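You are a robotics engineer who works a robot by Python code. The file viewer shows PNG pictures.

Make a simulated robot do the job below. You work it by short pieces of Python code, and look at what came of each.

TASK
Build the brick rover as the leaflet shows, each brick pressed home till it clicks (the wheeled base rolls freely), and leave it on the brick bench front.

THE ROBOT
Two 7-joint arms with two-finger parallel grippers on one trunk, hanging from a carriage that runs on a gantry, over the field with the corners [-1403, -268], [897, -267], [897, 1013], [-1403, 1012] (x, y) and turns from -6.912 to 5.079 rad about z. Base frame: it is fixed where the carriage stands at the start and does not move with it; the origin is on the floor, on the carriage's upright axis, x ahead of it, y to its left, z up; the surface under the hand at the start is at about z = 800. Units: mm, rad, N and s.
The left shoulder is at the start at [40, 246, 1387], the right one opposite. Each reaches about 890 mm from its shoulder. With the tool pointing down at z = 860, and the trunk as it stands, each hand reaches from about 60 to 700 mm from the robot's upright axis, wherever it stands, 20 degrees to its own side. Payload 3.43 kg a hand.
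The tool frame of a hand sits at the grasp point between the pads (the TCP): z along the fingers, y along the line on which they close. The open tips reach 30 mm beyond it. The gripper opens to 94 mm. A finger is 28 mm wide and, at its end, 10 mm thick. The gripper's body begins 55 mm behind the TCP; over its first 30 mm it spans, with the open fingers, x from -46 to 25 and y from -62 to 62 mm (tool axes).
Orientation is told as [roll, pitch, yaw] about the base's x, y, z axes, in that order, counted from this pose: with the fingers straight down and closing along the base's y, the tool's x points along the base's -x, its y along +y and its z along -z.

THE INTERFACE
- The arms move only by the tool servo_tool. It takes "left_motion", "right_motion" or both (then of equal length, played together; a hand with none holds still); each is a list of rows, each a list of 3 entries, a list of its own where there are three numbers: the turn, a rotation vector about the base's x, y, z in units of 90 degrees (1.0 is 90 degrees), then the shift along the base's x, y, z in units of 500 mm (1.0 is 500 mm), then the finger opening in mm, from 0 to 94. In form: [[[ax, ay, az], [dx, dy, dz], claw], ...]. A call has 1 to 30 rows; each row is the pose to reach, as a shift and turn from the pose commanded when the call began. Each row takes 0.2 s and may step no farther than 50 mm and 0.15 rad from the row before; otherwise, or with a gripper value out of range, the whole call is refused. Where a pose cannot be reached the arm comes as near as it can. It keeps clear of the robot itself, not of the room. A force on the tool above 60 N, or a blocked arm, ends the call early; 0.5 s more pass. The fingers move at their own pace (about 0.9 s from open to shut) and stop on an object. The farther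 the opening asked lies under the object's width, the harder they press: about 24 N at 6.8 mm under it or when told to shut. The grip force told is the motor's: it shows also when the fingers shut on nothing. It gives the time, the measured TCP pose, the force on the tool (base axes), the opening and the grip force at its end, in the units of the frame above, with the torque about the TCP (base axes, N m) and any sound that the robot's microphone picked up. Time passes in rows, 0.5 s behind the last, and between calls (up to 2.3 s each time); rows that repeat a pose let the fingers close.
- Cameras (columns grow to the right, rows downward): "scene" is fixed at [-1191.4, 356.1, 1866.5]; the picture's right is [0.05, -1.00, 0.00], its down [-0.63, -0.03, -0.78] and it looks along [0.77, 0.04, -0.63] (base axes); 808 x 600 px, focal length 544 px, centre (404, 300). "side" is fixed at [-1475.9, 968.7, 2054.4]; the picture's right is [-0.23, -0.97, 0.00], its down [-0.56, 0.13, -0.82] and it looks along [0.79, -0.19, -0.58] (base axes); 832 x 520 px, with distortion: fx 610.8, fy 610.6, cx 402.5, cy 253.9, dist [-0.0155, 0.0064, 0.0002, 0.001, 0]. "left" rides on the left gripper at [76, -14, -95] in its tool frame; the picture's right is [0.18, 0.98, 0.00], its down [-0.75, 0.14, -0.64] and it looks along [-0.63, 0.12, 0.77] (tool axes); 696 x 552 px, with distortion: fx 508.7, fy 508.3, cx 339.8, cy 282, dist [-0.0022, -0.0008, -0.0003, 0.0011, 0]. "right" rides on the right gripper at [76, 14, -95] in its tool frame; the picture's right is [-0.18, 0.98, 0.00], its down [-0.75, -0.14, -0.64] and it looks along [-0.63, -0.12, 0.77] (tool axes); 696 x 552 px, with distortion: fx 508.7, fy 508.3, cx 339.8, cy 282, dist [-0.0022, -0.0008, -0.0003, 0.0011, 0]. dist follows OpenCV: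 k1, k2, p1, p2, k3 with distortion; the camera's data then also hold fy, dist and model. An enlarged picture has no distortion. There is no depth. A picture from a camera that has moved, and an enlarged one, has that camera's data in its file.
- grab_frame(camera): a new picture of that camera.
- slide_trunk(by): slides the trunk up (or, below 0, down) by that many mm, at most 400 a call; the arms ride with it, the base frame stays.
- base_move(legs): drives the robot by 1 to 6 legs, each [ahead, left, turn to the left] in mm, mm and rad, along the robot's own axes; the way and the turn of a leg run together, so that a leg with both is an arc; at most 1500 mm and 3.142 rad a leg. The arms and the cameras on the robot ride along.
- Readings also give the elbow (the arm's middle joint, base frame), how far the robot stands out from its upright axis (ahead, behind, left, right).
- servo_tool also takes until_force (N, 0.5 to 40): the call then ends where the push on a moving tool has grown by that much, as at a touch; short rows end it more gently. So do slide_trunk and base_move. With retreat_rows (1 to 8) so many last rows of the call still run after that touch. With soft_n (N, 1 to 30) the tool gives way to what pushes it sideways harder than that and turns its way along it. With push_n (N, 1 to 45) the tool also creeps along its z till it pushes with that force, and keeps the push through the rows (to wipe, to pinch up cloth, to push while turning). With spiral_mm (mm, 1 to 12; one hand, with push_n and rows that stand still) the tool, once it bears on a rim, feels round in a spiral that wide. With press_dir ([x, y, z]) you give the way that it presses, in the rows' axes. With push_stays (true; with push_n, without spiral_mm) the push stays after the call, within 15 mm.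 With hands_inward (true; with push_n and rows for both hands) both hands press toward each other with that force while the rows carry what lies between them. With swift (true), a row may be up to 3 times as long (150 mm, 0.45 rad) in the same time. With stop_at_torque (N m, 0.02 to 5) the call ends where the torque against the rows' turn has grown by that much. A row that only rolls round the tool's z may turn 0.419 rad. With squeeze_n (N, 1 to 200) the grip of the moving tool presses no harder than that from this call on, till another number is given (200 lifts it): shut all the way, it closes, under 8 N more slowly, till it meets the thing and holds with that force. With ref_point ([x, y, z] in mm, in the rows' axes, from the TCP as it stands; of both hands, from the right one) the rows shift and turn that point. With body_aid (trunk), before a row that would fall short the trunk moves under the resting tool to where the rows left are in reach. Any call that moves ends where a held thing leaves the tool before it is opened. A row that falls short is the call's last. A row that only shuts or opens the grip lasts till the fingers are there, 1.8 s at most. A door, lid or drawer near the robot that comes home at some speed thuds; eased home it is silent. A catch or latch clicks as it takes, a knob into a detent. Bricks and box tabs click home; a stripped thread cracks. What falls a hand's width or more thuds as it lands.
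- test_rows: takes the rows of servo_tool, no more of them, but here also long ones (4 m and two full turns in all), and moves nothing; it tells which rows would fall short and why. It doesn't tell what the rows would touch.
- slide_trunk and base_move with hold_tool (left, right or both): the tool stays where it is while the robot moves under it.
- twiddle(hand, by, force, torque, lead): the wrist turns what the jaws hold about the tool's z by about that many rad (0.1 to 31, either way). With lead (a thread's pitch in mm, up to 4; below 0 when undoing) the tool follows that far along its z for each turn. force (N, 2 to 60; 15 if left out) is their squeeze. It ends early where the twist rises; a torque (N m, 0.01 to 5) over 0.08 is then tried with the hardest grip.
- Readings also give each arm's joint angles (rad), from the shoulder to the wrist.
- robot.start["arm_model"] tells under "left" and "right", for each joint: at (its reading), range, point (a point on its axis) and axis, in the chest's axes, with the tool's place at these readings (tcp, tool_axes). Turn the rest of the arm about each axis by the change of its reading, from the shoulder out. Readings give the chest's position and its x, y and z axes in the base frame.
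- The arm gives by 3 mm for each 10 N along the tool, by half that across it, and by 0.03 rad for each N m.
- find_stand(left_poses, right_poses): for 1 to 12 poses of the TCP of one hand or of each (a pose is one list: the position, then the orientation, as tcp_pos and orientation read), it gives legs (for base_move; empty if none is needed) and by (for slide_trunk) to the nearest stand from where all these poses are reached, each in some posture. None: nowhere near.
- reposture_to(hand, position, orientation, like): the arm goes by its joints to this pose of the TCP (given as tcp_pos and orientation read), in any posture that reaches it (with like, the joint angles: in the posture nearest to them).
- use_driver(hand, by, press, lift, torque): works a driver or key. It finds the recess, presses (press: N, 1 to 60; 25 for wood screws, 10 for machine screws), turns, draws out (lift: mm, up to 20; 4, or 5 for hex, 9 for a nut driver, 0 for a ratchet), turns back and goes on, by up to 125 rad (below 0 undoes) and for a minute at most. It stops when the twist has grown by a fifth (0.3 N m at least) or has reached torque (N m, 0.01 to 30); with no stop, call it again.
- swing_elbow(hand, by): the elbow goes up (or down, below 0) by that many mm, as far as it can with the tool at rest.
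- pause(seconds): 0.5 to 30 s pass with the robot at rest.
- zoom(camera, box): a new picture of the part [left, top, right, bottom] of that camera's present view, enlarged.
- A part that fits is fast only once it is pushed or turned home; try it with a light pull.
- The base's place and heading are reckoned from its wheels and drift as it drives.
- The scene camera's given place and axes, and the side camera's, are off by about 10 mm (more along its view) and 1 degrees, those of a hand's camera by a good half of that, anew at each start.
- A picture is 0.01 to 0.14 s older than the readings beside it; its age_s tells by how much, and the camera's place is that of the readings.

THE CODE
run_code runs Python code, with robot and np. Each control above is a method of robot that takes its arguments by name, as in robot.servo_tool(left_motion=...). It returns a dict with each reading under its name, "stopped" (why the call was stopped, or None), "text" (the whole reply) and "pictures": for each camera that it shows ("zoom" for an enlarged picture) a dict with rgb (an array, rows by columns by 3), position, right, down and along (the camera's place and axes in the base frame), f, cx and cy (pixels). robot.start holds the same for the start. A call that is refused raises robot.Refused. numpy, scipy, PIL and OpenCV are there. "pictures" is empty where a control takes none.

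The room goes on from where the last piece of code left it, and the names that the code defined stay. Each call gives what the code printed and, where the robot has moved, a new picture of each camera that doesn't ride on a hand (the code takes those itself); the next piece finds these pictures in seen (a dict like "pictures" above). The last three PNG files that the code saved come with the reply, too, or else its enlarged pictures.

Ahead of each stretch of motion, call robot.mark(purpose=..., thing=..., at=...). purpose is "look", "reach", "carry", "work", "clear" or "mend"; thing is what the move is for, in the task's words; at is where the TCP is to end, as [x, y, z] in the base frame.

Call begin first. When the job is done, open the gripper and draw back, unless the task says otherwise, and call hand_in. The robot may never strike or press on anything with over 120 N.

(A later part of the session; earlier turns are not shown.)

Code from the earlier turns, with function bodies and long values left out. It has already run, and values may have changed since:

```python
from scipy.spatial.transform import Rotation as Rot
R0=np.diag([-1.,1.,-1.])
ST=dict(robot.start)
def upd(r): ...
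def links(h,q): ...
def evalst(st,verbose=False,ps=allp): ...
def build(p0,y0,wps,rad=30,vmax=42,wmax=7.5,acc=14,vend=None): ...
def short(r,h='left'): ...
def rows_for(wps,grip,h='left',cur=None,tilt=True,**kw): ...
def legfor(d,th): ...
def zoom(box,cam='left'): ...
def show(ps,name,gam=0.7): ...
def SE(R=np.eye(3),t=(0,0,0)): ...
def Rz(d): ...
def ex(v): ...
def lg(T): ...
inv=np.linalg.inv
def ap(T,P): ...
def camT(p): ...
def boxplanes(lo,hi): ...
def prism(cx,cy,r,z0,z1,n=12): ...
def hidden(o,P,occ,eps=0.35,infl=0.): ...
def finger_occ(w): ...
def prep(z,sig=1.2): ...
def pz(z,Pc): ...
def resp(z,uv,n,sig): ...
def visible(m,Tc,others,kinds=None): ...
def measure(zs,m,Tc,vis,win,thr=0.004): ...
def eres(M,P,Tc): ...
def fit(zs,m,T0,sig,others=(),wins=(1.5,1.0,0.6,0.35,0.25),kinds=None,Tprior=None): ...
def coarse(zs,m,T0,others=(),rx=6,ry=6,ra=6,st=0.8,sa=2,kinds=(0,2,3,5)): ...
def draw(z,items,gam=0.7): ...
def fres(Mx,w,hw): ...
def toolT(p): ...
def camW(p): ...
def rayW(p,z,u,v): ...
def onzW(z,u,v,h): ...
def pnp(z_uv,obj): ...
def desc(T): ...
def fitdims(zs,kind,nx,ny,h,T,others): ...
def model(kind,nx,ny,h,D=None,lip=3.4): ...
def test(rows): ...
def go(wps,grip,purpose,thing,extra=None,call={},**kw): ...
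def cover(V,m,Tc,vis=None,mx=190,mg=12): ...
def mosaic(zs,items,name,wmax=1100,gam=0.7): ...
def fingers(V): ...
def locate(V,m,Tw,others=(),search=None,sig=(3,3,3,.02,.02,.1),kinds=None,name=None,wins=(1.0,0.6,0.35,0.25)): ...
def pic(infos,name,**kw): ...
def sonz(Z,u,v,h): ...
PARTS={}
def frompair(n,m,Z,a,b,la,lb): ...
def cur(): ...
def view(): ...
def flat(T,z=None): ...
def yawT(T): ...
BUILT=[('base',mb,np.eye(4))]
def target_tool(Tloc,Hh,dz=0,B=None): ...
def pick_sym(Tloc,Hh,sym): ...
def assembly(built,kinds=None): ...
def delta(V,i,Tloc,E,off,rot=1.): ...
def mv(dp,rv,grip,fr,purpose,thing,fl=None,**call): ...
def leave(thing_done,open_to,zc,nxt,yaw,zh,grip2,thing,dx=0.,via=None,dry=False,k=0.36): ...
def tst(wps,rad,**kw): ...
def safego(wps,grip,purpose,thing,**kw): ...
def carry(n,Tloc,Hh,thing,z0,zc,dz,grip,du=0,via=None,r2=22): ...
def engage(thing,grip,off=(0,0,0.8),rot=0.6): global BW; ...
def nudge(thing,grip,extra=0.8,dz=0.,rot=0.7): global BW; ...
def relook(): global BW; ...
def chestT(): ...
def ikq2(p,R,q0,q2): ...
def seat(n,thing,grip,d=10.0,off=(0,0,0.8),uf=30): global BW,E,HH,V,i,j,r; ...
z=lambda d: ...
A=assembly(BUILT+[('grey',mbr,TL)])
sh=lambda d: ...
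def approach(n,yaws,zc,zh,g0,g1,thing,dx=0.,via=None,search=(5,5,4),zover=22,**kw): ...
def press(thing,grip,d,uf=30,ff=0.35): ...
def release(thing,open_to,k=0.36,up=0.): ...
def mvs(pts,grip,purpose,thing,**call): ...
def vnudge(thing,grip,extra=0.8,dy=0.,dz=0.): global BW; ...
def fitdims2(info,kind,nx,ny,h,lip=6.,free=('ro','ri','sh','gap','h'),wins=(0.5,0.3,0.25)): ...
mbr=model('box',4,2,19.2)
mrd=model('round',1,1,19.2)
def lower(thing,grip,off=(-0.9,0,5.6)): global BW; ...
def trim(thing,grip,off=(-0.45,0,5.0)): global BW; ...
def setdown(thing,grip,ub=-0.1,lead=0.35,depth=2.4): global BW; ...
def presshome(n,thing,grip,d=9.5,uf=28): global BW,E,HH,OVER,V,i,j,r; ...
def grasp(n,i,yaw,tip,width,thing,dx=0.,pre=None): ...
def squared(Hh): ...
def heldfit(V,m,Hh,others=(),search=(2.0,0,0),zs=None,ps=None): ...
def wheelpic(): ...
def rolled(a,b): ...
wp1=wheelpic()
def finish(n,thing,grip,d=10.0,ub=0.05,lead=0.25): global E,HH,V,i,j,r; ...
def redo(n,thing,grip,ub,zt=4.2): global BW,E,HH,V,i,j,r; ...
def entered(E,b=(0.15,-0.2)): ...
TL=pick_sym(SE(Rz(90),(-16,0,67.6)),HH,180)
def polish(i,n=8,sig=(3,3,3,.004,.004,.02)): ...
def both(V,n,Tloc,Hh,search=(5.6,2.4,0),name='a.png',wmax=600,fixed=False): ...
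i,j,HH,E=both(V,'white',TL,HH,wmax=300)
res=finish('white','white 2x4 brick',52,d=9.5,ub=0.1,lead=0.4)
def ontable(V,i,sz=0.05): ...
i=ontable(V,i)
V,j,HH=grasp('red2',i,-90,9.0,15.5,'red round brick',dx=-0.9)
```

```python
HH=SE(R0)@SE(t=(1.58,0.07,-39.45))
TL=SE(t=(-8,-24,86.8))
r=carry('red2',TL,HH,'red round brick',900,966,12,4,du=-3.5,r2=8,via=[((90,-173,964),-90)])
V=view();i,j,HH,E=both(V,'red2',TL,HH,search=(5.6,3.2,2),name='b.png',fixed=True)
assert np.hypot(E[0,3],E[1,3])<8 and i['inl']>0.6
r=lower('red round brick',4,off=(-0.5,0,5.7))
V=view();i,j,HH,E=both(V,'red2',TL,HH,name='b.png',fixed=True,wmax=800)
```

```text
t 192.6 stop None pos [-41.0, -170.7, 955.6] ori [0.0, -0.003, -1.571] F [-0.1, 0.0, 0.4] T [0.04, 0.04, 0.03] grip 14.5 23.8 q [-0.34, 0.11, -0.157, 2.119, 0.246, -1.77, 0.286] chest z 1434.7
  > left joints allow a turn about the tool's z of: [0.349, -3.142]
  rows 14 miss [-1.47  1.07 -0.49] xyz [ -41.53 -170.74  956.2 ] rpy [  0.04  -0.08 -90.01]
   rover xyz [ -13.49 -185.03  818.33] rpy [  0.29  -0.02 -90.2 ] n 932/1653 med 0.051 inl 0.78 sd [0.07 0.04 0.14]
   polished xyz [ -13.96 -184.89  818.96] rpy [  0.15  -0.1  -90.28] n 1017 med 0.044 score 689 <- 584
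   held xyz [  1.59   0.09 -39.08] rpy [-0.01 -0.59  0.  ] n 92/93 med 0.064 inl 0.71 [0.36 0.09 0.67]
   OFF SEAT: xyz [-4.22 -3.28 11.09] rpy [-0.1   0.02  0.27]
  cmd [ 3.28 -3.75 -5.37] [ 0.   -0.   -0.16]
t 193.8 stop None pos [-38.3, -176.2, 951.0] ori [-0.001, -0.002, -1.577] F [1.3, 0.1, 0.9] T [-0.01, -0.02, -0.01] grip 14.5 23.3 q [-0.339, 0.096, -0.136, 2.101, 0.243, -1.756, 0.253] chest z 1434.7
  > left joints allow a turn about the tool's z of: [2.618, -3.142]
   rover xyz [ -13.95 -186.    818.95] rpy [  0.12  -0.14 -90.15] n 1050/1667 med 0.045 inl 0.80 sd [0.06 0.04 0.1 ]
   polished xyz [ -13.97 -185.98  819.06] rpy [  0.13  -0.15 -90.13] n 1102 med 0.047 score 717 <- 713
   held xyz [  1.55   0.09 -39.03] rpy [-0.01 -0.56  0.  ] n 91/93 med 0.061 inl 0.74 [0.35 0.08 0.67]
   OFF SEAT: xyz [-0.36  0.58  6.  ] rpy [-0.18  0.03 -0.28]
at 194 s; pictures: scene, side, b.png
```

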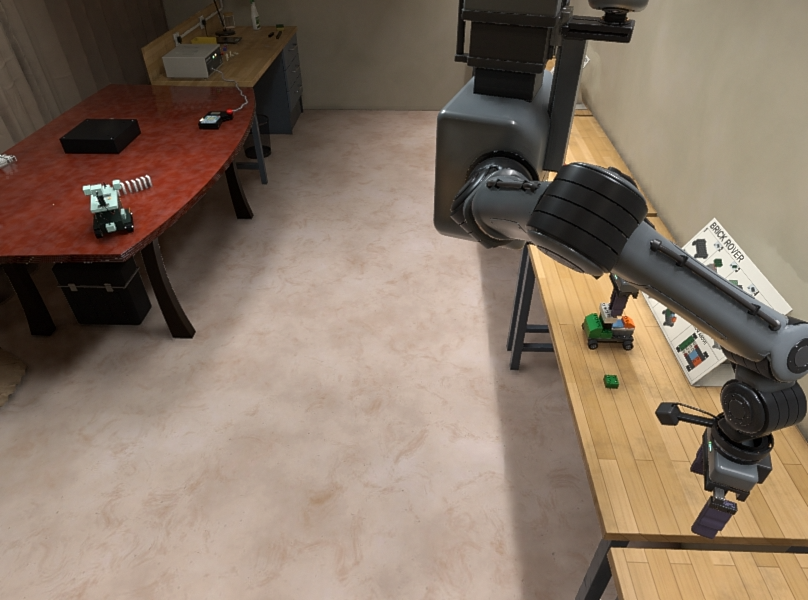

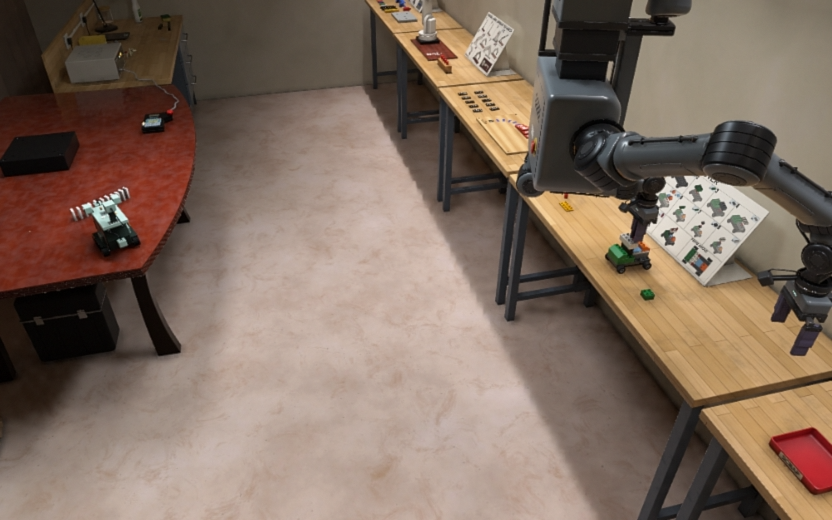

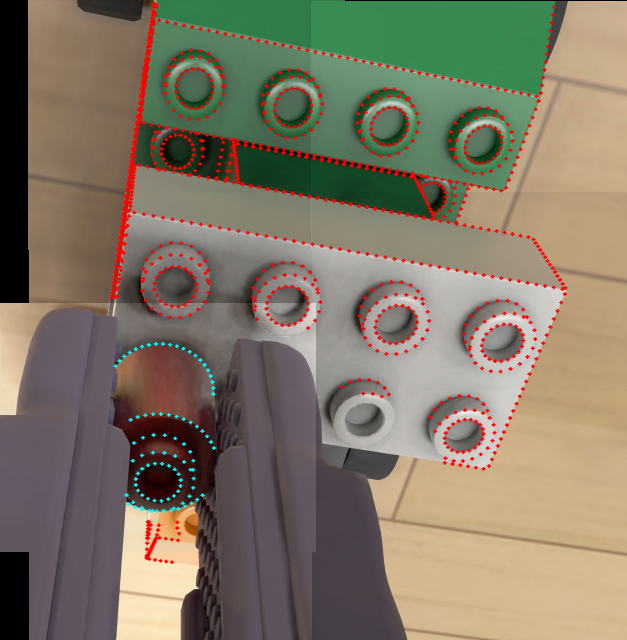

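```python
HH=SE(R0)@SE(Rot.from_euler('y',-0.3,degrees=True).as_matrix(),(1.7,0.08,-39.35))
BW=i['W'].copy()
r=mvs([(-0.5,0,-0.5),(-0.7,0,-1.3),(-0.7,0,-2.6),(-0.7,0,-3.7)],4,'work','red round brick',until_force=10)
V=view();i,j,HH,E=both(V,'red2',TL,HH,fixed=True,wmax=400)
def entered(E,b=(0.,0.)):
    z=E[2,3]-b[1];l=np.hypot(E[0,3]-b[0],E[1,3]);return (z<3.45 and l<0.7)
if not entered(E) and abs(E[1,3])>0.3 and abs(E[0,3])<0.6:
    r=vnudge('red round brick',4,0.7)
    V=view();i,j,HH,E=both(V,'red2',TL,HH,fixed=True,wmax=400)
print(entered(E))
```

```text
cmd [-0.7  0.  -3.7]
t 195.1 stop None pos [-37.8, -174.6, 948.7] ori [-0.001, -0.003, -1.577] F [0.4, 1.0, 2.0] T [0.01, 0.03, -0.03] grip 14.5 23.8 q [-0.339, 0.096, -0.136, 2.094, 0.243, -1.749, 0.253] chest z 1434.8
  > left joints allow a turn about the tool's z of: [2.618, -3.142]
   rover xyz [ -13.82 -185.28  818.83] rpy [  0.23  -0.15 -90.14] n 1093/1657 med 0.047 inl 0.76 sd [0.05 0.03 0.09]
   polished xyz [ -13.82 -185.26  818.86] rpy [  0.25  -0.15 -90.13] n 1089 med 0.047 score 721 <- 718
   held xyz [  1.51   0.09 -38.96] rpy [-0.01 -0.55  0.  ] n 83/91 med 0.058 inl 0.78 [0.35 0.08 0.69]
   OFF SEAT: xyz [0.03 0.61 3.63] rpy [-0.21 -0.32 -0.29]
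  cmd [-1.31  0.    0.  ]
t 196.2 stop None pos [-38.6, -175.0, 947.0] ori [0.001, -0.002, -1.577] F [0.5, 0.9, 0.8] T [-0.01, 0.01, 0.02] grip 14.5 23.4 q [-0.339, 0.098, -0.141, 2.093, 0.243, -1.749, 0.258] chest z 1434.7
  > left joints allow a turn about the tool's z of: [2.618, -3.142]
   rover xyz [ -14.43 -184.06  818.57] rpy [  0.1   -0.08 -90.24] n 1074/1665 med 0.047 inl 0.80 sd [0.05 0.03 0.09]
   polished xyz [ -14.41 -184.12  818.49] rpy [  0.1   -0.09 -90.25] n 1127 med 0.049 score 741 <- 718
   held xyz [  1.48   0.08 -38.88] rpy [ 0.   -0.67  0.  ] n 89/93 med 0.057 inl 0.69 [0.36 0.08 0.71]
   OFF SEAT: xyz [ 0.57 -0.01  2.62] rpy [-0.06 -0.31 -0.19]
True
at 196 s; pictures: scene, side, a.png
```

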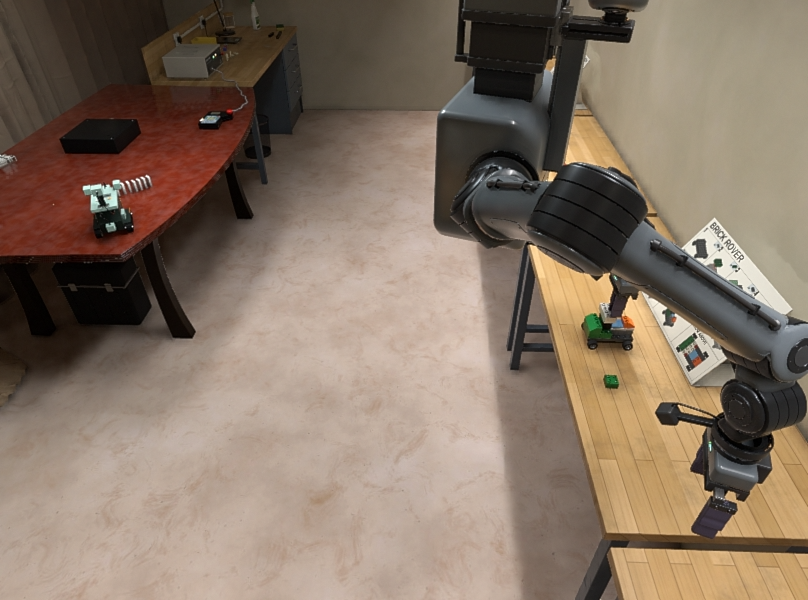

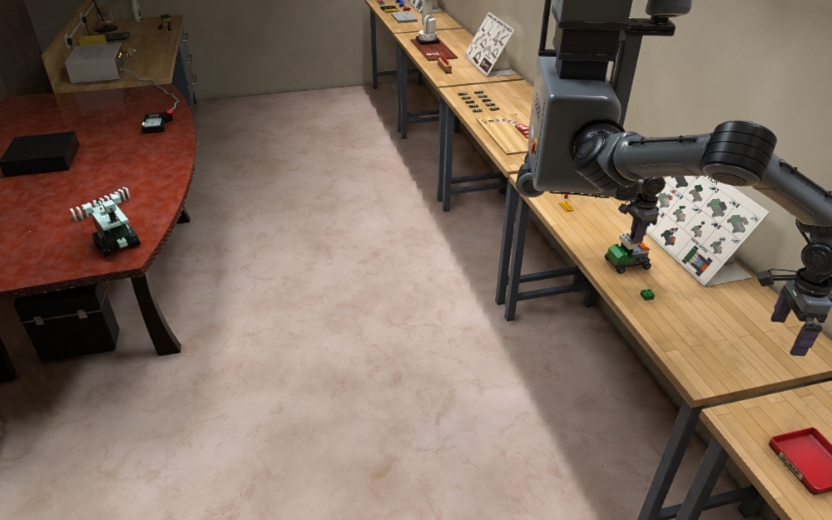

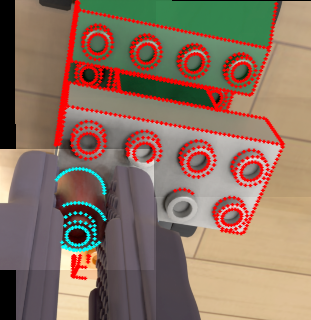

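```python
BW=i['W'].copy();r=press('red round brick',4,6.2,11,ff=0.2)
V=view();i,j,HH,E=both(V,'red2',TL,HH,fixed=True,wmax=500)
```

```text
cmd [ 0.    1.24 -6.2 ] [0. 0. 0.]
t 197.4 stop None pos [-38.6, -175.8, 945.0] ori [0.004, -0.003, -1.578] F [1.6, 0.1, 8.3] T [0.03, -0.09, 0.02] grip 14.5 23.9 q [-0.339, 0.099, -0.145, 2.084, 0.244, -1.738, 0.264] chest z 1434.8
  > left joints allow a turn about the tool's z of: [2.618, -3.316]
  > heard: click
   rover xyz [ -13.34 -185.05  819.16] rpy [  0.2   -0.1  -90.24] n 1020/1660 med 0.042 inl 0.81 sd [0.06 0.03 0.1 ]
   polished xyz [ -13.22 -185.08  819.1 ] rpy [  0.27  -0.1  -90.27] n 1115 med 0.050 score 732 <- 704
   held xyz [  1.25   0.07 -38.9 ] rpy [-0.02 -0.09  0.  ] n 76/91 med 0.063 inl 0.71 [0.37 0.09 0.65]
   OFF SEAT: xyz [ 0.58 -0.03 -0.71] rpy [-0.04 -0.34 -0.14]
at 197 s; pictures: scene, side, a.png
```

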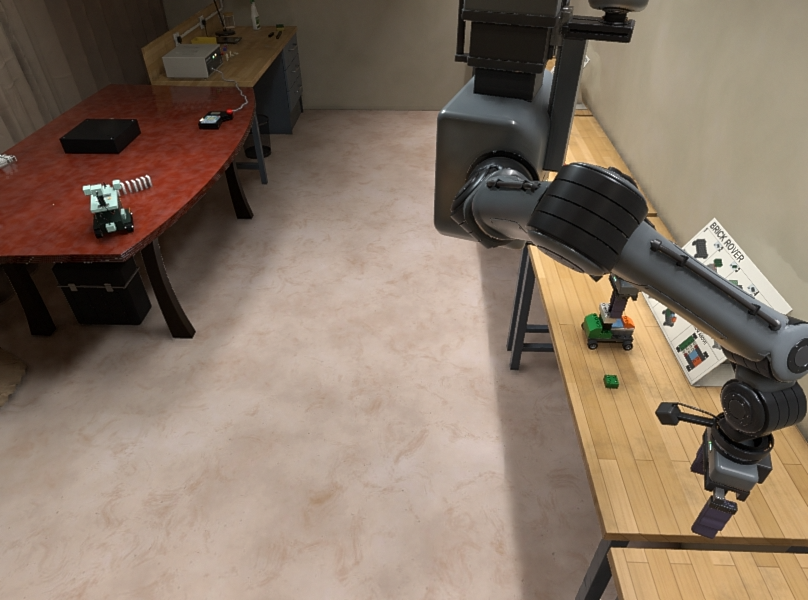

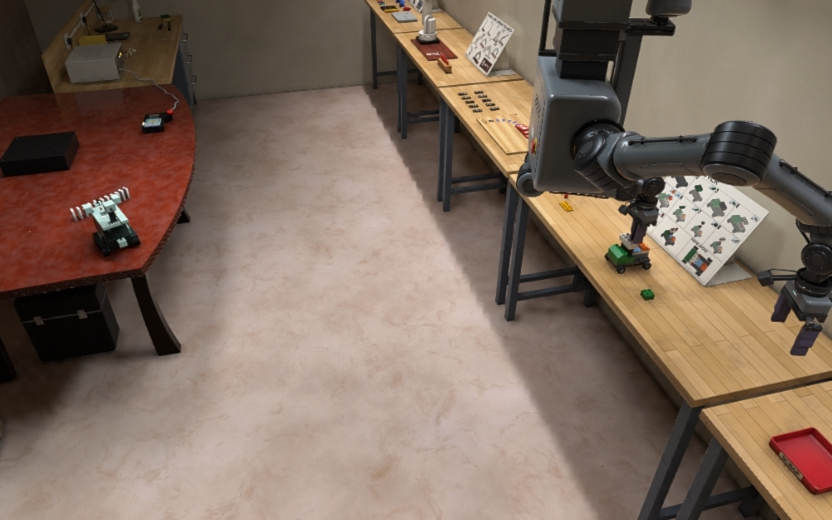

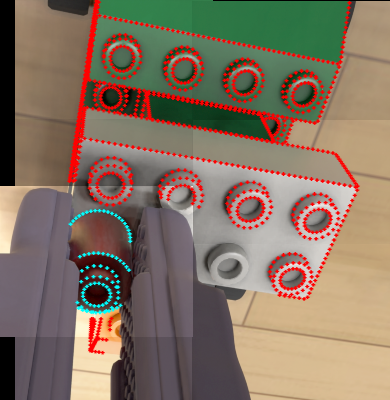

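```python
BUILT.append(('red2',mrd,TL));BW=i['W'].copy()
release('red round brick',32,k=0.40);V,i=relook()
p,R=cur()
PARTS['red1']['W']=SE(Rz(-90),(453.9,-182.8,797.0))
def approach2(n,cands,zh,g0,g1,thing,dx):
    p,R=cur();c=PARTS[n]['W'][:3,3]+Rz(-90)[:,0]*dx
    for pre in cands:
        wps=pre+[((c[0],c[1],zh+35),-90),((c[0],c[1],zh),-90)]
        k=dict(rad=[10]+[60]*(len(pre)-1)+[22],acc=11,vend=8,vmax=38);gf=lambda f:g0+(g1-g0)*min(1,max(0,(f-0.25)*2.5))
        rows=rows_for(wps,gf,cur=(p,R),**k);ex_=[[rows[-1][0],[rows[-1][1][0],rows[-1][1][1],rows[-1][1][2]-d/500],g1] for d in(10,20,26)]
        tx=test(rows+ex_)
        if tx.startswith('every row'): return go(wps,gf,'reach',thing,**k)
        print(tx[:220])
    raise SystemExit
r=approach2('red1',[[((p[0],p[1],978),-90),((80,-180,972),-90)],[((p[0],p[1]-32,962),-90),((70,-215,960),-90)]],858,32,35,'second red round brick',-0.9)
V=view();i=locate(V,mrd,PARTS['red1']['W'],search=(5,5,0),sig=(3,3,3,.002,.002,1e-4),name='red1');i=ontable(V,i);pic([i],'a.png',wmax=400)
```

```text
t 198.5 stop None pos [-39.7, -174.7, 944.1] ori [-0.003, -0.002, -1.579] F [0.0, 0.3, 0.0] T [0.01, 0.0, -0.03] grip 31.6 0.1 q [-0.34, 0.089, -0.138, 2.086, 0.244, -1.737, 0.251] chest z 1434.7
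  > left joints allow a turn about the tool's z of: [2.618, -3.316]
  released at [ -39.9 -174.   944.3] from [ -37.9 -175.6  944.4]
   rover xyz [ -14.49 -183.45  819.09] rpy [  0.07  -0.01 -90.27] n 1280/1970 med 0.056 inl 0.74 sd [0.05 0.03 0.09]
left hand would fall short: row 5, 6, 7, 8, 9, 10, 11, 12, 13, 14, 15, 16, 17, 18, 19, 20, 21, 22 (row 5: the arm would meet the robot's body; short by 24.0 mm and 0.0 rad; another posture of the arm reaches the last pos
left hand would fall short: row 6, 7, 8, 9, 10, 11, 12, 13, 14, 15, 16, 17 (row 6: the arm would meet the robot's body; short by 32.0 mm and 0.0 rad; another posture of the arm reaches the last pose; with body_aid the ro
Traceback (most recent call last):
  File "code91", line 16, in <module>
    r=approach2('red1',[[((p[0],p[1],978),-90),((80,-180,972),-90)],[((p[0],p[1]-32,962),-90),((70,-215,960),-90)]],858,32,35,'second red round brick',-0.9)
  File "code91", line 15, in approach2
    raise SystemExit
SystemExit
at 199 s; pictures: scene, side, 1440_zoom.png, 1441_zoom.png, 1442_zoom.png
```

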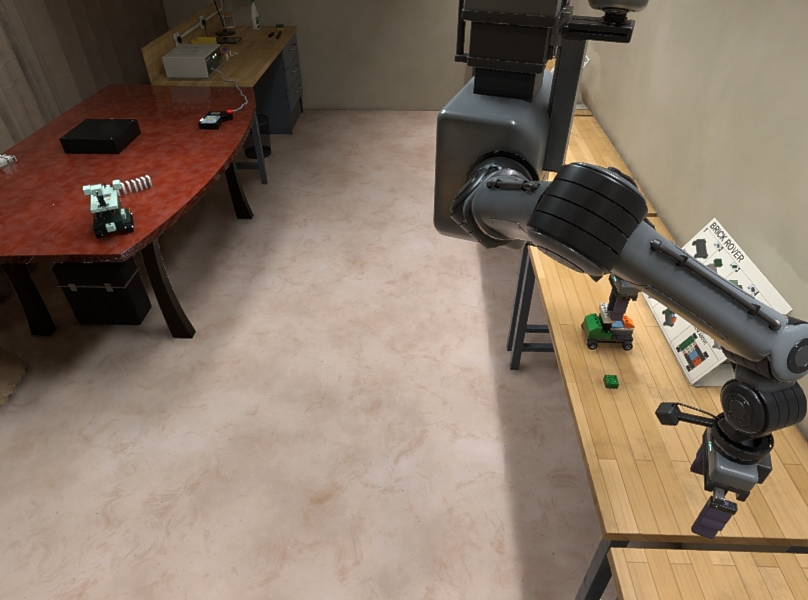

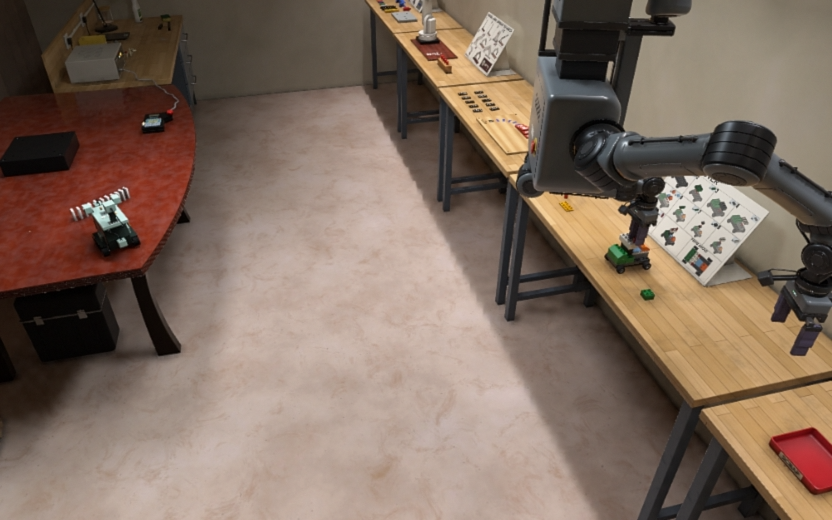

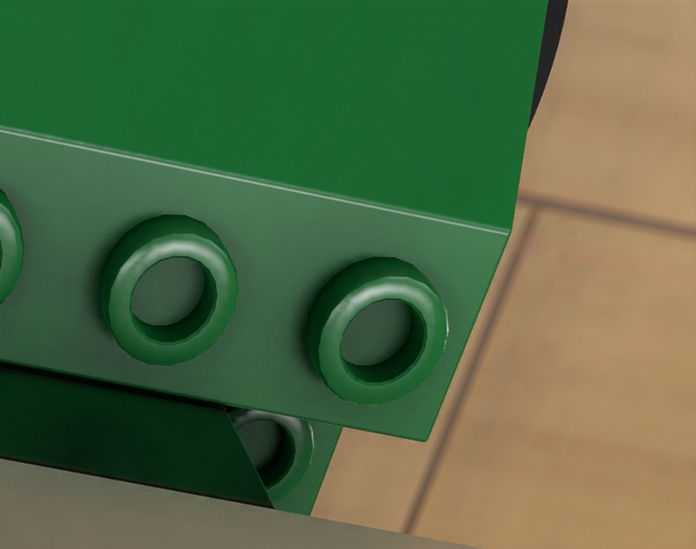

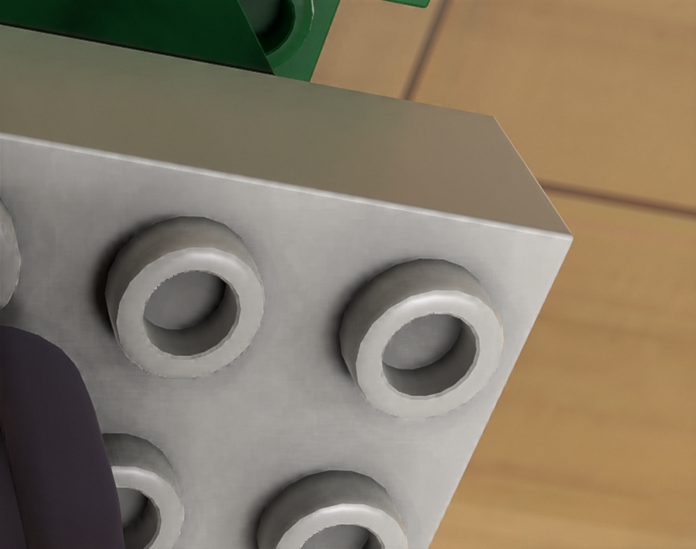

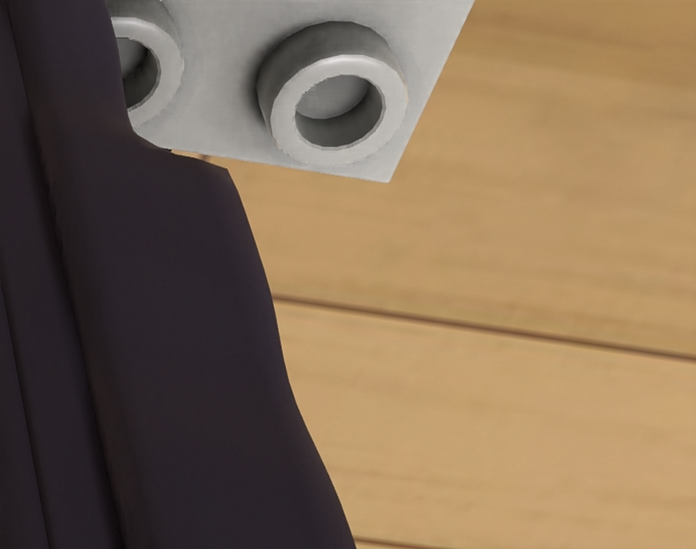

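```python
p,R=cur()
robot.mark(purpose='clear',thing='red round brick',at=[float(p[0]),float(p[1]),float(p[2]+36)])
r=upd(robot.slide_trunk(by=36));short(r)
p,R=cur()
r=approach2('red1',[[((70,-180,p[2]-2),-90)],[((30,-180,p[2]-6),-90)]],858,32,35,'second red round brick',-0.9)
V=view();i=locate(V,mrd,PARTS['red1']['W'],search=(5,5,0),sig=(3,3,3,.002,.002,1e-4),name='red1');i=ontable(V,i);pic([i],'a.png',wmax=400)
```

```text
t 199.6 stop None pos [-39.5, -174.7, 981.8] ori [-0.005, -0.004, -1.579] F [-0.4, -0.4, 0.4] T [-0.06, 0.02, -0.01] grip 31.6 0.1 q [-0.339, 0.094, -0.143, 2.093, 0.257, -1.745, 0.248] chest z 1468.0
t 203.5 stop None pos [454.0, -183.5, 857.3] ori [0.006, 0.002, -1.57] F [-0.3, -0.2, 0.0] T [0.0, 0.04, 0.04] grip 34.6 0.1 q [0.073, 0.264, 1.3, 1.089, 0.028, -1.358, -0.997] chest z 1471.3
  > left joints allow a turn about the tool's z of: [4.538, -6.109]
  rows 18 miss [-0.1  -1.72 -0.9 ] xyz [ 453.8  -183.62  857.1 ] rpy [  0.34   0.2  -90.  ]
   red1 xyz [ 452.84 -183.54  796.28] rpy [  0.01  -0.01 -90.  ] n 117/125 med 0.059 inl 0.68 sd [0.36 0.07 0.68]
   on table xyz [ 452.79 -183.16  797.  ] rpy [  0.  -0. -90.] med 0.053
at 204 s; pictures: scene, side, a.png
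```

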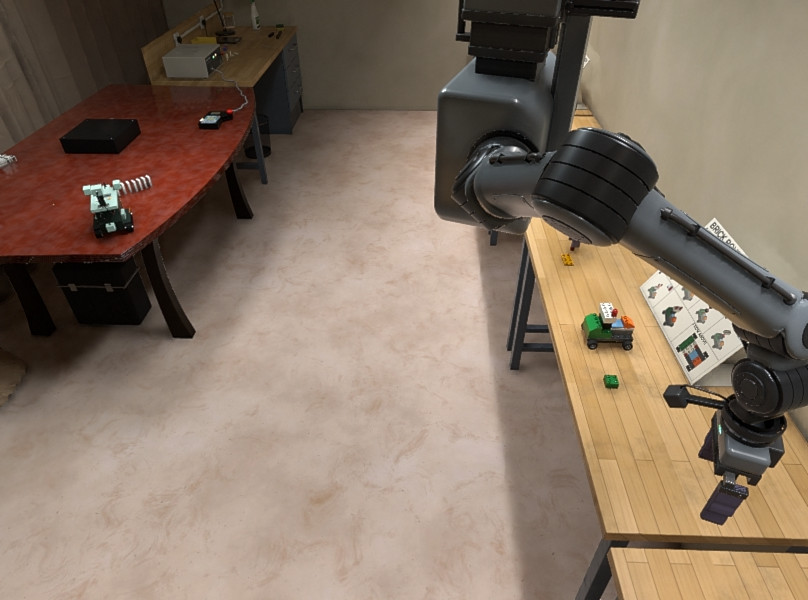

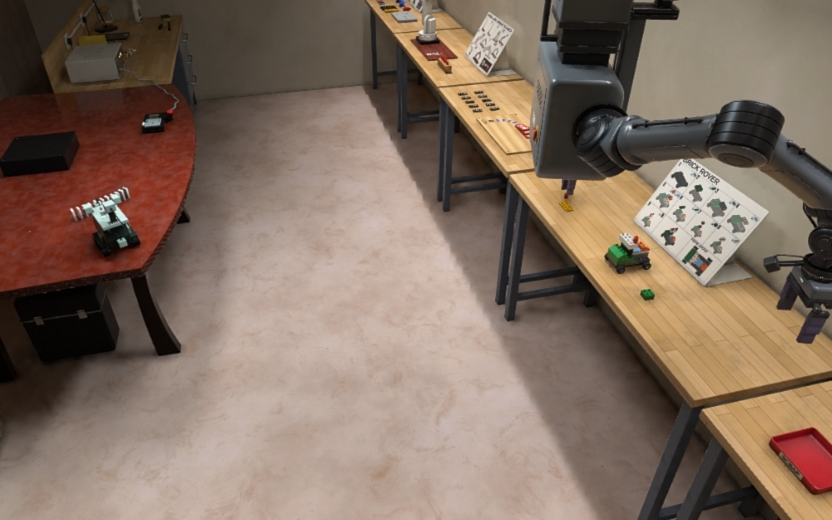

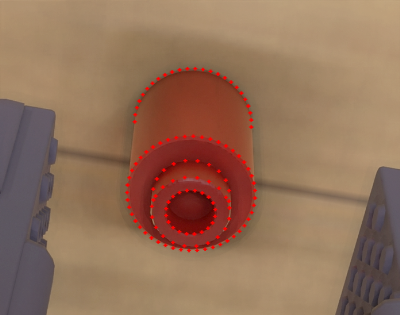

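```python
W=i['W'];V,j,HH=grasp('red1',i,-90,9.3,15.5,'second red round brick',dx=-0.9)
print('table-based z in tool',797.0-V['H'][2,3])
assert j['inl']>0.5
TL=SE(t=(-8,24,86.8))
r=carry('red1',TL,HH,'second red round brick',890,968,12,4,du=-3.5,r2=8,via=[((130,-173,964),-90)])
V=view();i,j,HH,E=both(V,'red1',TL,HH,search=(5.6,3.2,2),name='b.png')
assert np.hypot(E[0,3],E[1,3])<8 and i['inl']>0.6
BW=i['W'].copy();dp,rv=delta(V,i,TL,E,(-0.3,0,5.6),np.zeros(3))
r=mv(dp,rv,4,[.25,.55,.82,1],'carry','second red round brick',fl=[.3,.6,.85,1])
V=view();i,j,HH,E=both(V,'red1',TL,HH,name='b.png',wmax=700)
```

```text
t 205.4 stop None pos [454.9, -180.6, 835.6] ori [0.006, 0.002, -1.57] F [0.1, 1.3, 0.9] T [0.02, -0.03, 0.0] grip 14.5 23.1 q [0.077, 0.283, 1.306, 1.0, 0.023, -1.29, -0.997] chest z 1471.3
  > left joints allow a turn about the tool's z of: [4.712, -5.934]
  rows 5 miss [1.3  1.59 0.02] xyz [ 454.09 -180.66  836.31] rpy [  0.37   0.2  -89.97]
   held xyz [  2.98   0.08 -39.42] rpy [-0.01 -0.21  0.  ] n 86/91 med 0.069 inl 0.63 [0.41 0.09 0.62]
   held xyz [  2.98   0.08 -39.41] rpy [-0.01 -0.23  0.  ] n 88/91 med 0.067 inl 0.61 [0.41 0.09 0.62]
table-based z in tool -39.31311508436215
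t 209.5 stop None pos [7.7, -168.7, 958.8] ori [0.002, -0.002, -1.57] F [0.5, 0.3, 0.3] T [0.08, 0.02, 0.03] grip 14.5 22.7 q [-0.412, 0.014, 0.021, 2.068, 0.237, -1.66, 0.091] chest z 1471.2
  > left joints allow a turn about the tool's z of: [2.443, -3.491]
  rows 18 miss [-1.33  1.09  0.9 ] xyz [   8.15 -168.15  958.21] rpy [  0.08  -0.02 -90.01]
   rover xyz [ -13.4  -183.84  818.56] rpy [  0.28  -0.12 -90.28] n 880/1346 med 0.047 inl 0.81 sd [0.06 0.08 0.13]
   polished xyz [ -13.4  -183.84  818.56] rpy [  0.28  -0.12 -90.28] n 880 med 0.047 score 598 <- 598
   held xyz [  3.13   0.07 -39.56] rpy [-0.   -0.24  0.  ] n 80/91 med 0.077 inl 0.68 [0.42 0.09 0.64]
   OFF SEAT: xyz [-4.45 -1.9  13.21] rpy [-0.2  -0.14  0.27]
  cmd [ 1.91 -4.17 -7.59] [-0.  0.  0.]
t 210.5 stop None pos [9.9, -172.4, 950.4] ori [0.002, -0.002, -1.57] F [-0.2, -0.2, -0.2] T [-0.05, 0.01, -0.01] grip 14.5 22.3 q [-0.398, 0.003, 0.035, 2.037, 0.234, -1.642, 0.077] chest z 1471.2
  > left joints allow a turn about the tool's z of: [2.618, -3.491]
   rover xyz [ -13.9  -183.86  819.16] rpy [  0.17  -0.15 -90.25] n 882/1362 med 0.051 inl 0.77 sd [0.06 0.08 0.12]
   polished xyz [ -13.9  -183.86  819.16] rpy [  0.17  -0.15 -90.25] n 882 med 0.051 score 578 <- 578
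   held xyz [  3.01   0.08 -39.41] rpy [-0.02 -0.25  0.  ] n 81/91 med 0.078 inl 0.65 [0.42 0.09 0.64]
   OFF SEAT: xyz [-0.13 -0.23  4.98] rpy [-0.12 -0.11  0.27]
at 210 s; pictures: scene, side, b.png
```

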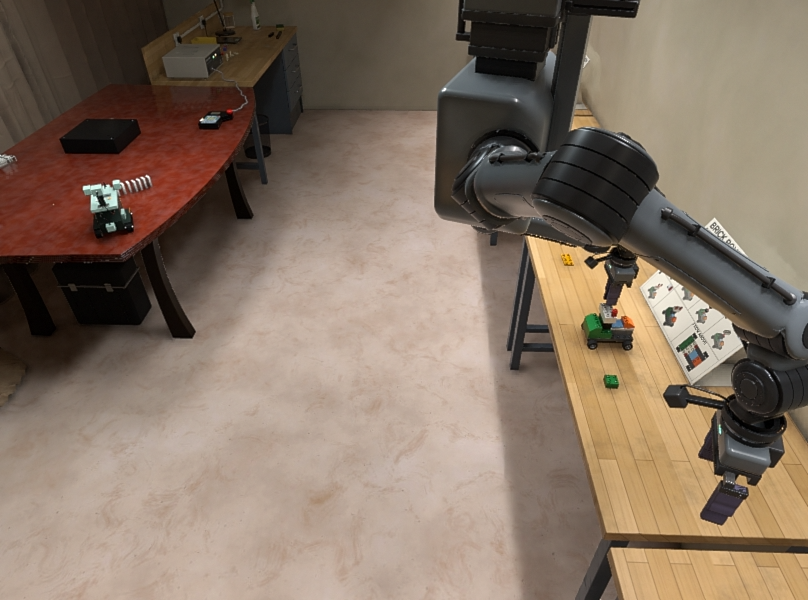

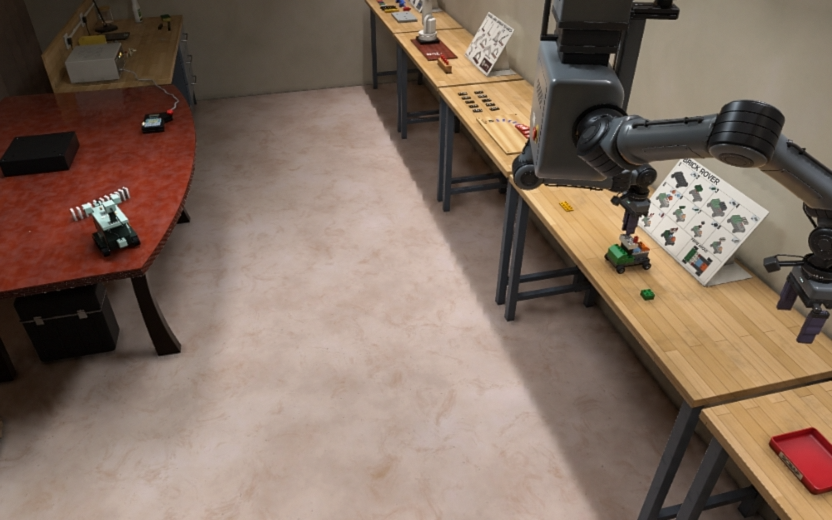

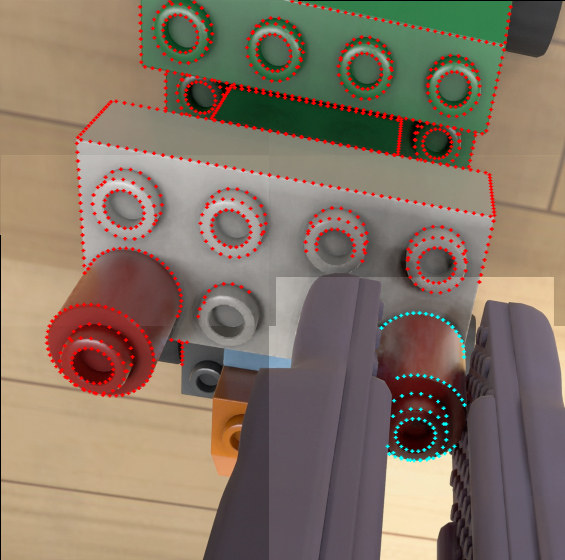

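```python
BW=i['W'].copy()
r=mvs([(0.1,-0.15,-0.4),(0.1,-0.15,-1.2),(0.1,-0.15,-2.2),(0.1,-0.15,-3.2)],4,'work','second red round brick',until_force=10)
V=view();i,j,HH,E=both(V,'red1',TL,HH,wmax=400)
ent=lambda:entered(E,(0.35,-0.4))
if not ent() and abs(E[1,3])>0.3 and abs(E[0,3]-0.35)<0.6:
    r=vnudge('second red round brick',4,0.7)
    V=view();i,j,HH,E=both(V,'red1',TL,HH,wmax=400)
print(ent())
if ent():
    BW=i['W'].copy();r=press('second red round brick',4,6.0,11,ff=0.2)
    V=view();i,j,HH,E=both(V,'red1',TL,HH,wmax=500)
```

```text
cmd [ 0.1  -0.15 -3.2 ]
t 211.5 stop None pos [9.2, -173.9, 948.5] ori [0.002, -0.002, -1.57] F [-0.1, -0.5, 2.3] T [0.02, 0.01, 0.0] grip 14.5 22.3 q [-0.398, 0.0, 0.038, 2.03, 0.234, -1.635, 0.072] chest z 1471.2
  > left joints allow a turn about the tool's z of: [2.618, -3.665]
   rover xyz [ -14.22 -184.66  819.02] rpy [  0.15  -0.08 -90.12] n 781/1359 med 0.048 inl 0.83 sd [0.06 0.07 0.13]
   polished xyz [ -14.1  -184.7   818.98] rpy [  0.18  -0.11 -90.09] n 882 med 0.051 score 575 <- 541
   held xyz [  2.98   0.08 -39.35] rpy [-0.01 -0.26  0.  ] n 84/91 med 0.071 inl 0.68 [0.42 0.09 0.64]
   OFF SEAT: xyz [ 0.24 -0.07  2.96] rpy [-0.15 -0.13  0.12]
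True
  cmd [ 0.   1.2 -6. ] [0. 0. 0.]
t 212.7 stop None pos [10.6, -174.4, 945.5] ori [0.002, -0.003, -1.57] F [-0.2, 0.6, 11.9] T [0.04, 0.02, 0.01] grip 14.4 22.5 q [-0.398, -0.005, 0.04, 2.021, 0.234, -1.623, 0.068] chest z 1471.4
  > left joints allow a turn about the tool's z of: [2.967, -3.665]
  > heard: click
   rover xyz [ -13.67 -185.11  818.96] rpy [ -0.14   0.13 -90.21] n 729/1352 med 0.052 inl 0.77 sd [0.07 0.07 0.12]
   polished xyz [ -13.63 -185.18  819.43] rpy [ -0.08  -0.1  -90.13] n 869 med 0.049 score 580 <- 469
   held xyz [  2.73   0.06 -38.99] rpy [-0.01 -0.24  0.  ] n 64/69 med 0.052 inl 0.77 [0.49 0.1  0.72]
   OFF SEAT: xyz [-0.01 -0.04 -0.08] rpy [ 0.12 -0.26  0.14]
at 213 s; pictures: scene, side, a.png
```

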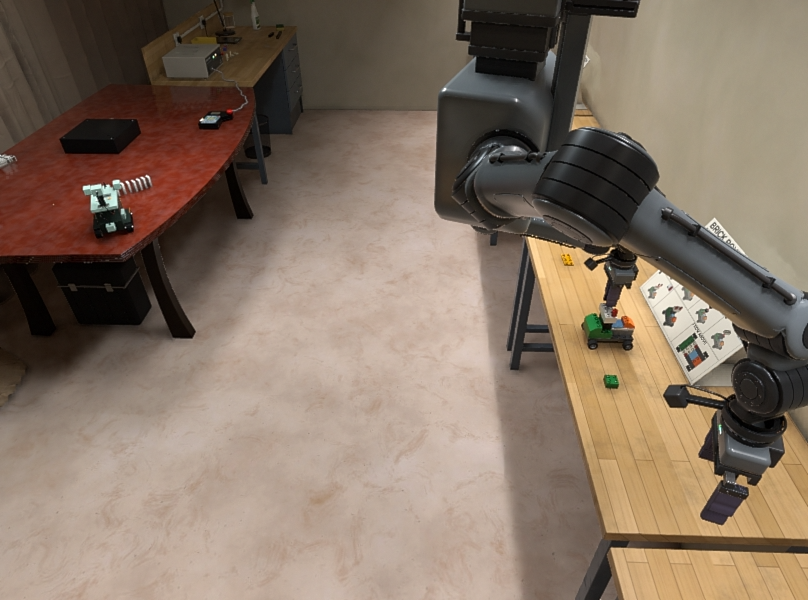

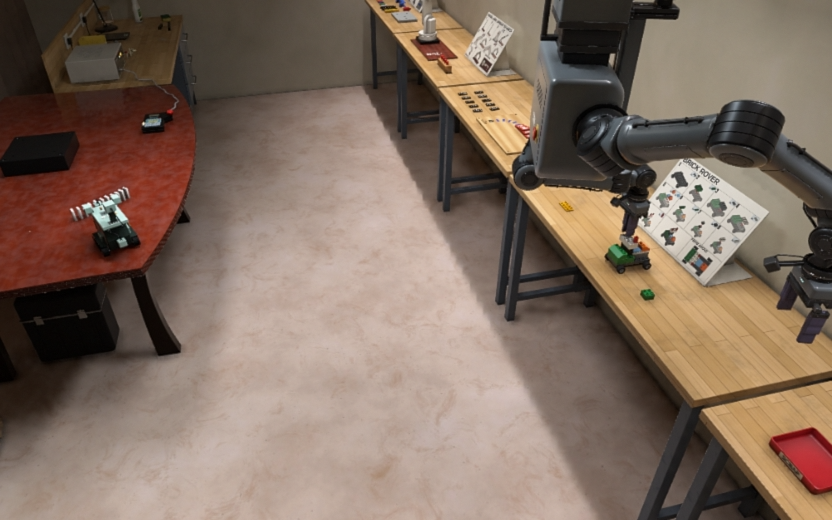

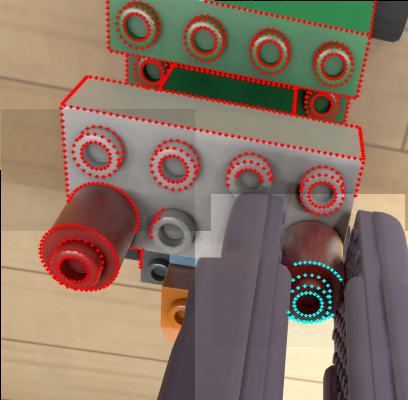

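```python
BUILT.append(('red1',mrd,TL));BW=i['W'].copy()
release('second red round brick',32,k=0.34)
p,R=cur()
robot.mark(purpose='clear',thing='brick rover',at=[float(p[0]),float(p[1]),float(p[2]+65)])
r=upd(robot.slide_trunk(by=65));short(r)
p,R=cur();wp0=wheelpic();t0=ST['t']
r=safego([((p[0]-10,p[1]+65,p[2]+12),-90)],lambda f:32+62*min(1,f*1.3),'clear','brick rover',extra=[94],vmax=25,acc=9)
wp1=wheelpic();rolled(wp0,wp1);print(ST['t']-t0)
V=view();A=assembly(BUILT);i=locate(V,A,flat(BW),search=(5.6,3.2,0),sig=(3,3,3,.005,.005,.05),name='rover');i=polish(i,4)
mosaic(i['zs'],[],'a.png',wmax=900)
for k,(n,m,Tl) in enumerate(BUILT):
    oth=fingers(V)+[(i['Tc']@T2,m2['occ'],0.) for kk,(n2,m2,T2) in enumerate(BUILT) if kk!=k]
    try:
        T,q=fit(i['zs'],m,i['Tc']@Tl,(.02,.02,2,.005,.005,.005),oth,wins=(0.6,0.35,0.25))
        print(n,'height off %.2f'%q['v'][2],'n',q['n'],'med %.3f'%q['med'])
    except Exception as e: print(n,'not visible')
show([zoom([590,218,680,278],'side'),zoom([565,290,655,358],'scene')],'b.png',0.8)
```

```text
t 213.8 stop None pos [10.0, -173.9, 945.7] ori [0.002, -0.003, -1.57] F [-0.3, 0.3, 0.2] T [0.01, -0.03, 0.01] grip 31.6 0.0 q [-0.398, -0.003, 0.04, 2.025, 0.234, -1.627, 0.07] chest z 1471.2
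  > left joints allow a turn about the tool's z of: [2.793, -3.665]
  released at [  10.  -173.2  945.5] from [  10.4 -174.3  945.1]
t 215.2 stop None pos [9.8, -173.7, 1009.8] ori [0.002, -0.003, -1.57] F [0.2, -0.2, 0.3] T [0.0, 0.01, 0.0] grip 31.6 0.0 q [-0.398, 0.0, 0.037, 2.032, 0.237, -1.635, 0.07] chest z 1533.0
Traceback (most recent call last):
  File "code95", line 8, in <module>
    r=safego([((p[0]-10,p[1]+65,p[2]+12),-90)],lambda f:32+62*min(1,f*1.3),'clear','brick rover',extra=[94],vmax=25,acc=9)
  File "code33", line 10, in safego
    tx=test(rows_for(wps,grip,cur=cur(),**kw))
            ~~~~~~~~^^^^^^^^^^^^^^^^^^^^^^^^^
  File "code10", line 35, in rows_for
    for p,y,f in build(p0,y0,wps,**kw):
                 ~~~~~^^^^^^^^^^^^^^^^
TypeError: build() got an unexpected keyword argument 'extra'
at 215 s; pictures: scene, side, 1523_zoom.png
```

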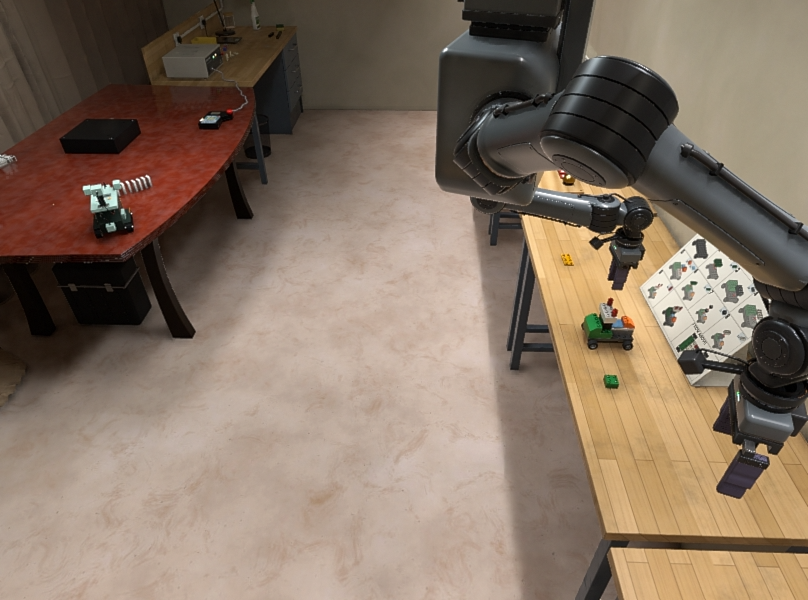

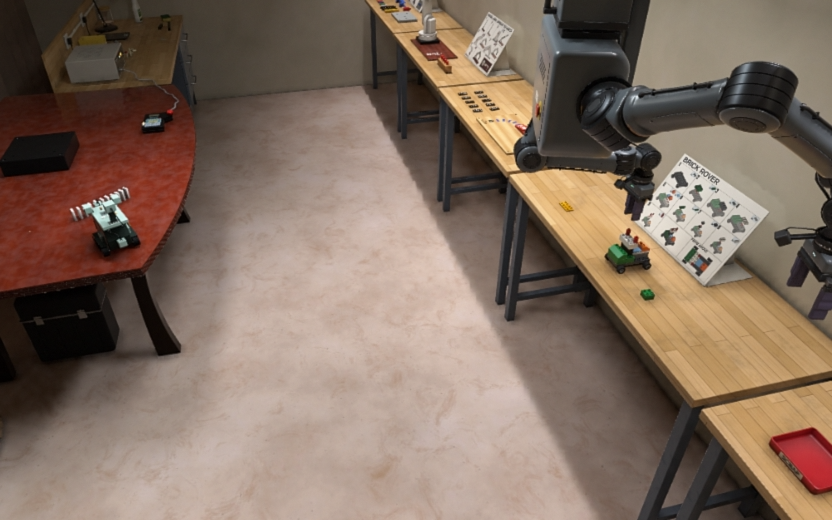

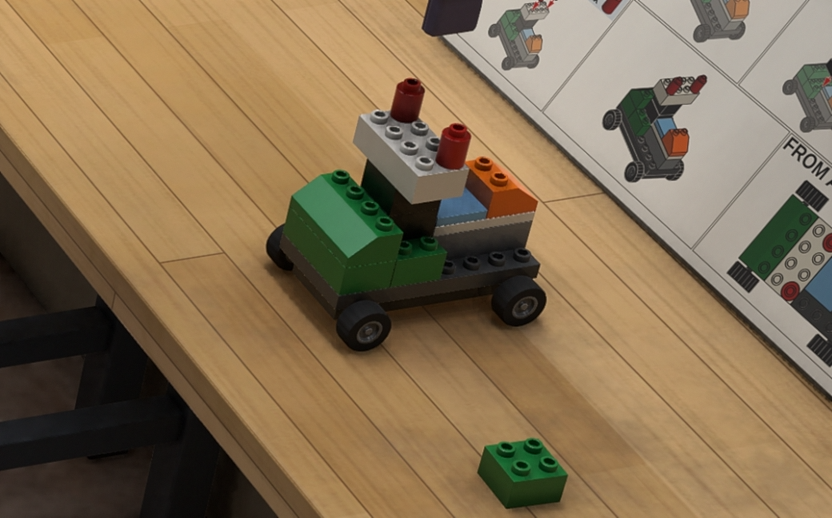

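```python
p,R=cur();wp0=wheelpic();t0=ST['t']
r=safego([((p[0]+15,p[1]+70,p[2]+6),-90)],lambda f:32+62*min(1,f*1.6),'clear','brick rover',vmax=18,acc=8)
wp1=wheelpic();rolled(wp0,wp1);print(ST['t']-t0)
V=view();A=assembly(BUILT);i=locate(V,A,flat(BW),search=(5.6,3.2,0),sig=(3,3,3,.005,.005,.05),name='rover');i=polish(i,4)
mosaic(i['zs'],[],'a.png',wmax=900)
for k,(n,m,Tl) in enumerate(BUILT):
    oth=fingers(V)+[(i['Tc']@T2,m2['occ'],0.) for kk,(n2,m2,T2) in enumerate(BUILT) if kk!=k]
    try:
        T,q=fit(i['zs'],m,i['Tc']@Tl,(.02,.02,2,.005,.005,.005),oth,wins=(0.6,0.35,0.25))
        print(n,'height off %.2f'%q['v'][2],'n',q['n'],'med %.3f'%q['med'])
    except Exception as e: print(n,'not visible')
show([zoom([590,218,680,278],'side'),zoom([565,290,655,358],'scene')],'b.png',0.8)
```

```text
t 216.6 stop None pos [25.7, -104.4, 1016.7] ori [0.0, -0.004, -1.578] F [1.1, -0.7, 0.0] T [-0.05, 0.03, 0.0] grip 93.8 0.0 q [-0.625, -0.017, 0.021, 2.189, 0.243, -1.562, 0.065] chest z 1533.1
  > left joints allow a turn about the tool's z of: [1.92, -3.665]
  rows 6 miss [ 0.49 -0.45  0.58] xyz [  25.37 -104.13 1016.12] rpy [  0.01  -0.13 -90.43]
rover moved px [-0.22 -0.32] ~mm -0.13 0.985
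1.4000000000000057
   rover xyz [ -14.17 -183.67  818.91] rpy [ -0.12  -0.01 -90.23] n 1594/1882 med 0.060 inl 0.70 sd [0.04 0.04 0.08]
   polished xyz [ -14.31 -183.72  818.57] rpy [ -0.14   0.08 -90.3 ] n 1763 med 0.062 score 1047 <- 938
base height off -0.18 n 129 med 0.046
g1 height off 0.01 n 121 med 0.020
g2 height off -0.17 n 75 med 0.057
grey height off 0.11 n 3 med 0.192
wpl height off -0.37 n 13 med 0.086
orange height off 0.20 n 218 med 0.039
numpy/_core/fromnumeric.py:3860: RuntimeWarning: Mean of empty slice.
  return _methods._mean(a, axis=axis, dtype=dtype,
numpy/_core/_methods.py:144: RuntimeWarning: invalid value encountered in scalar divide
  ret = ret.dtype.type(ret / rcount)
code14:117: RuntimeWarning: Mean of empty slice.
  return Tp@ex(v),dict(M=M,n=len(M),nv=int(vis.sum()),med=float(np.median(np.abs(e))),inl=float((np.abs(e)<0.1).mean()),sd=cov,v=v,vis=vis,e=e)
blue height off 0.00 n 0 med nan
gs height off 0.12 n 456 med 0.069
b1 height off -0.16 n 40 med 0.014
b2 height off -0.14 n 81 med 0.043
white height off 0.14 n 459 med 0.031
red2 height off 0.00 n 75 med 0.119
red1 height off -0.08 n 120 med 0.060
at 217 s; pictures: scene, side, a.png, b.png
```

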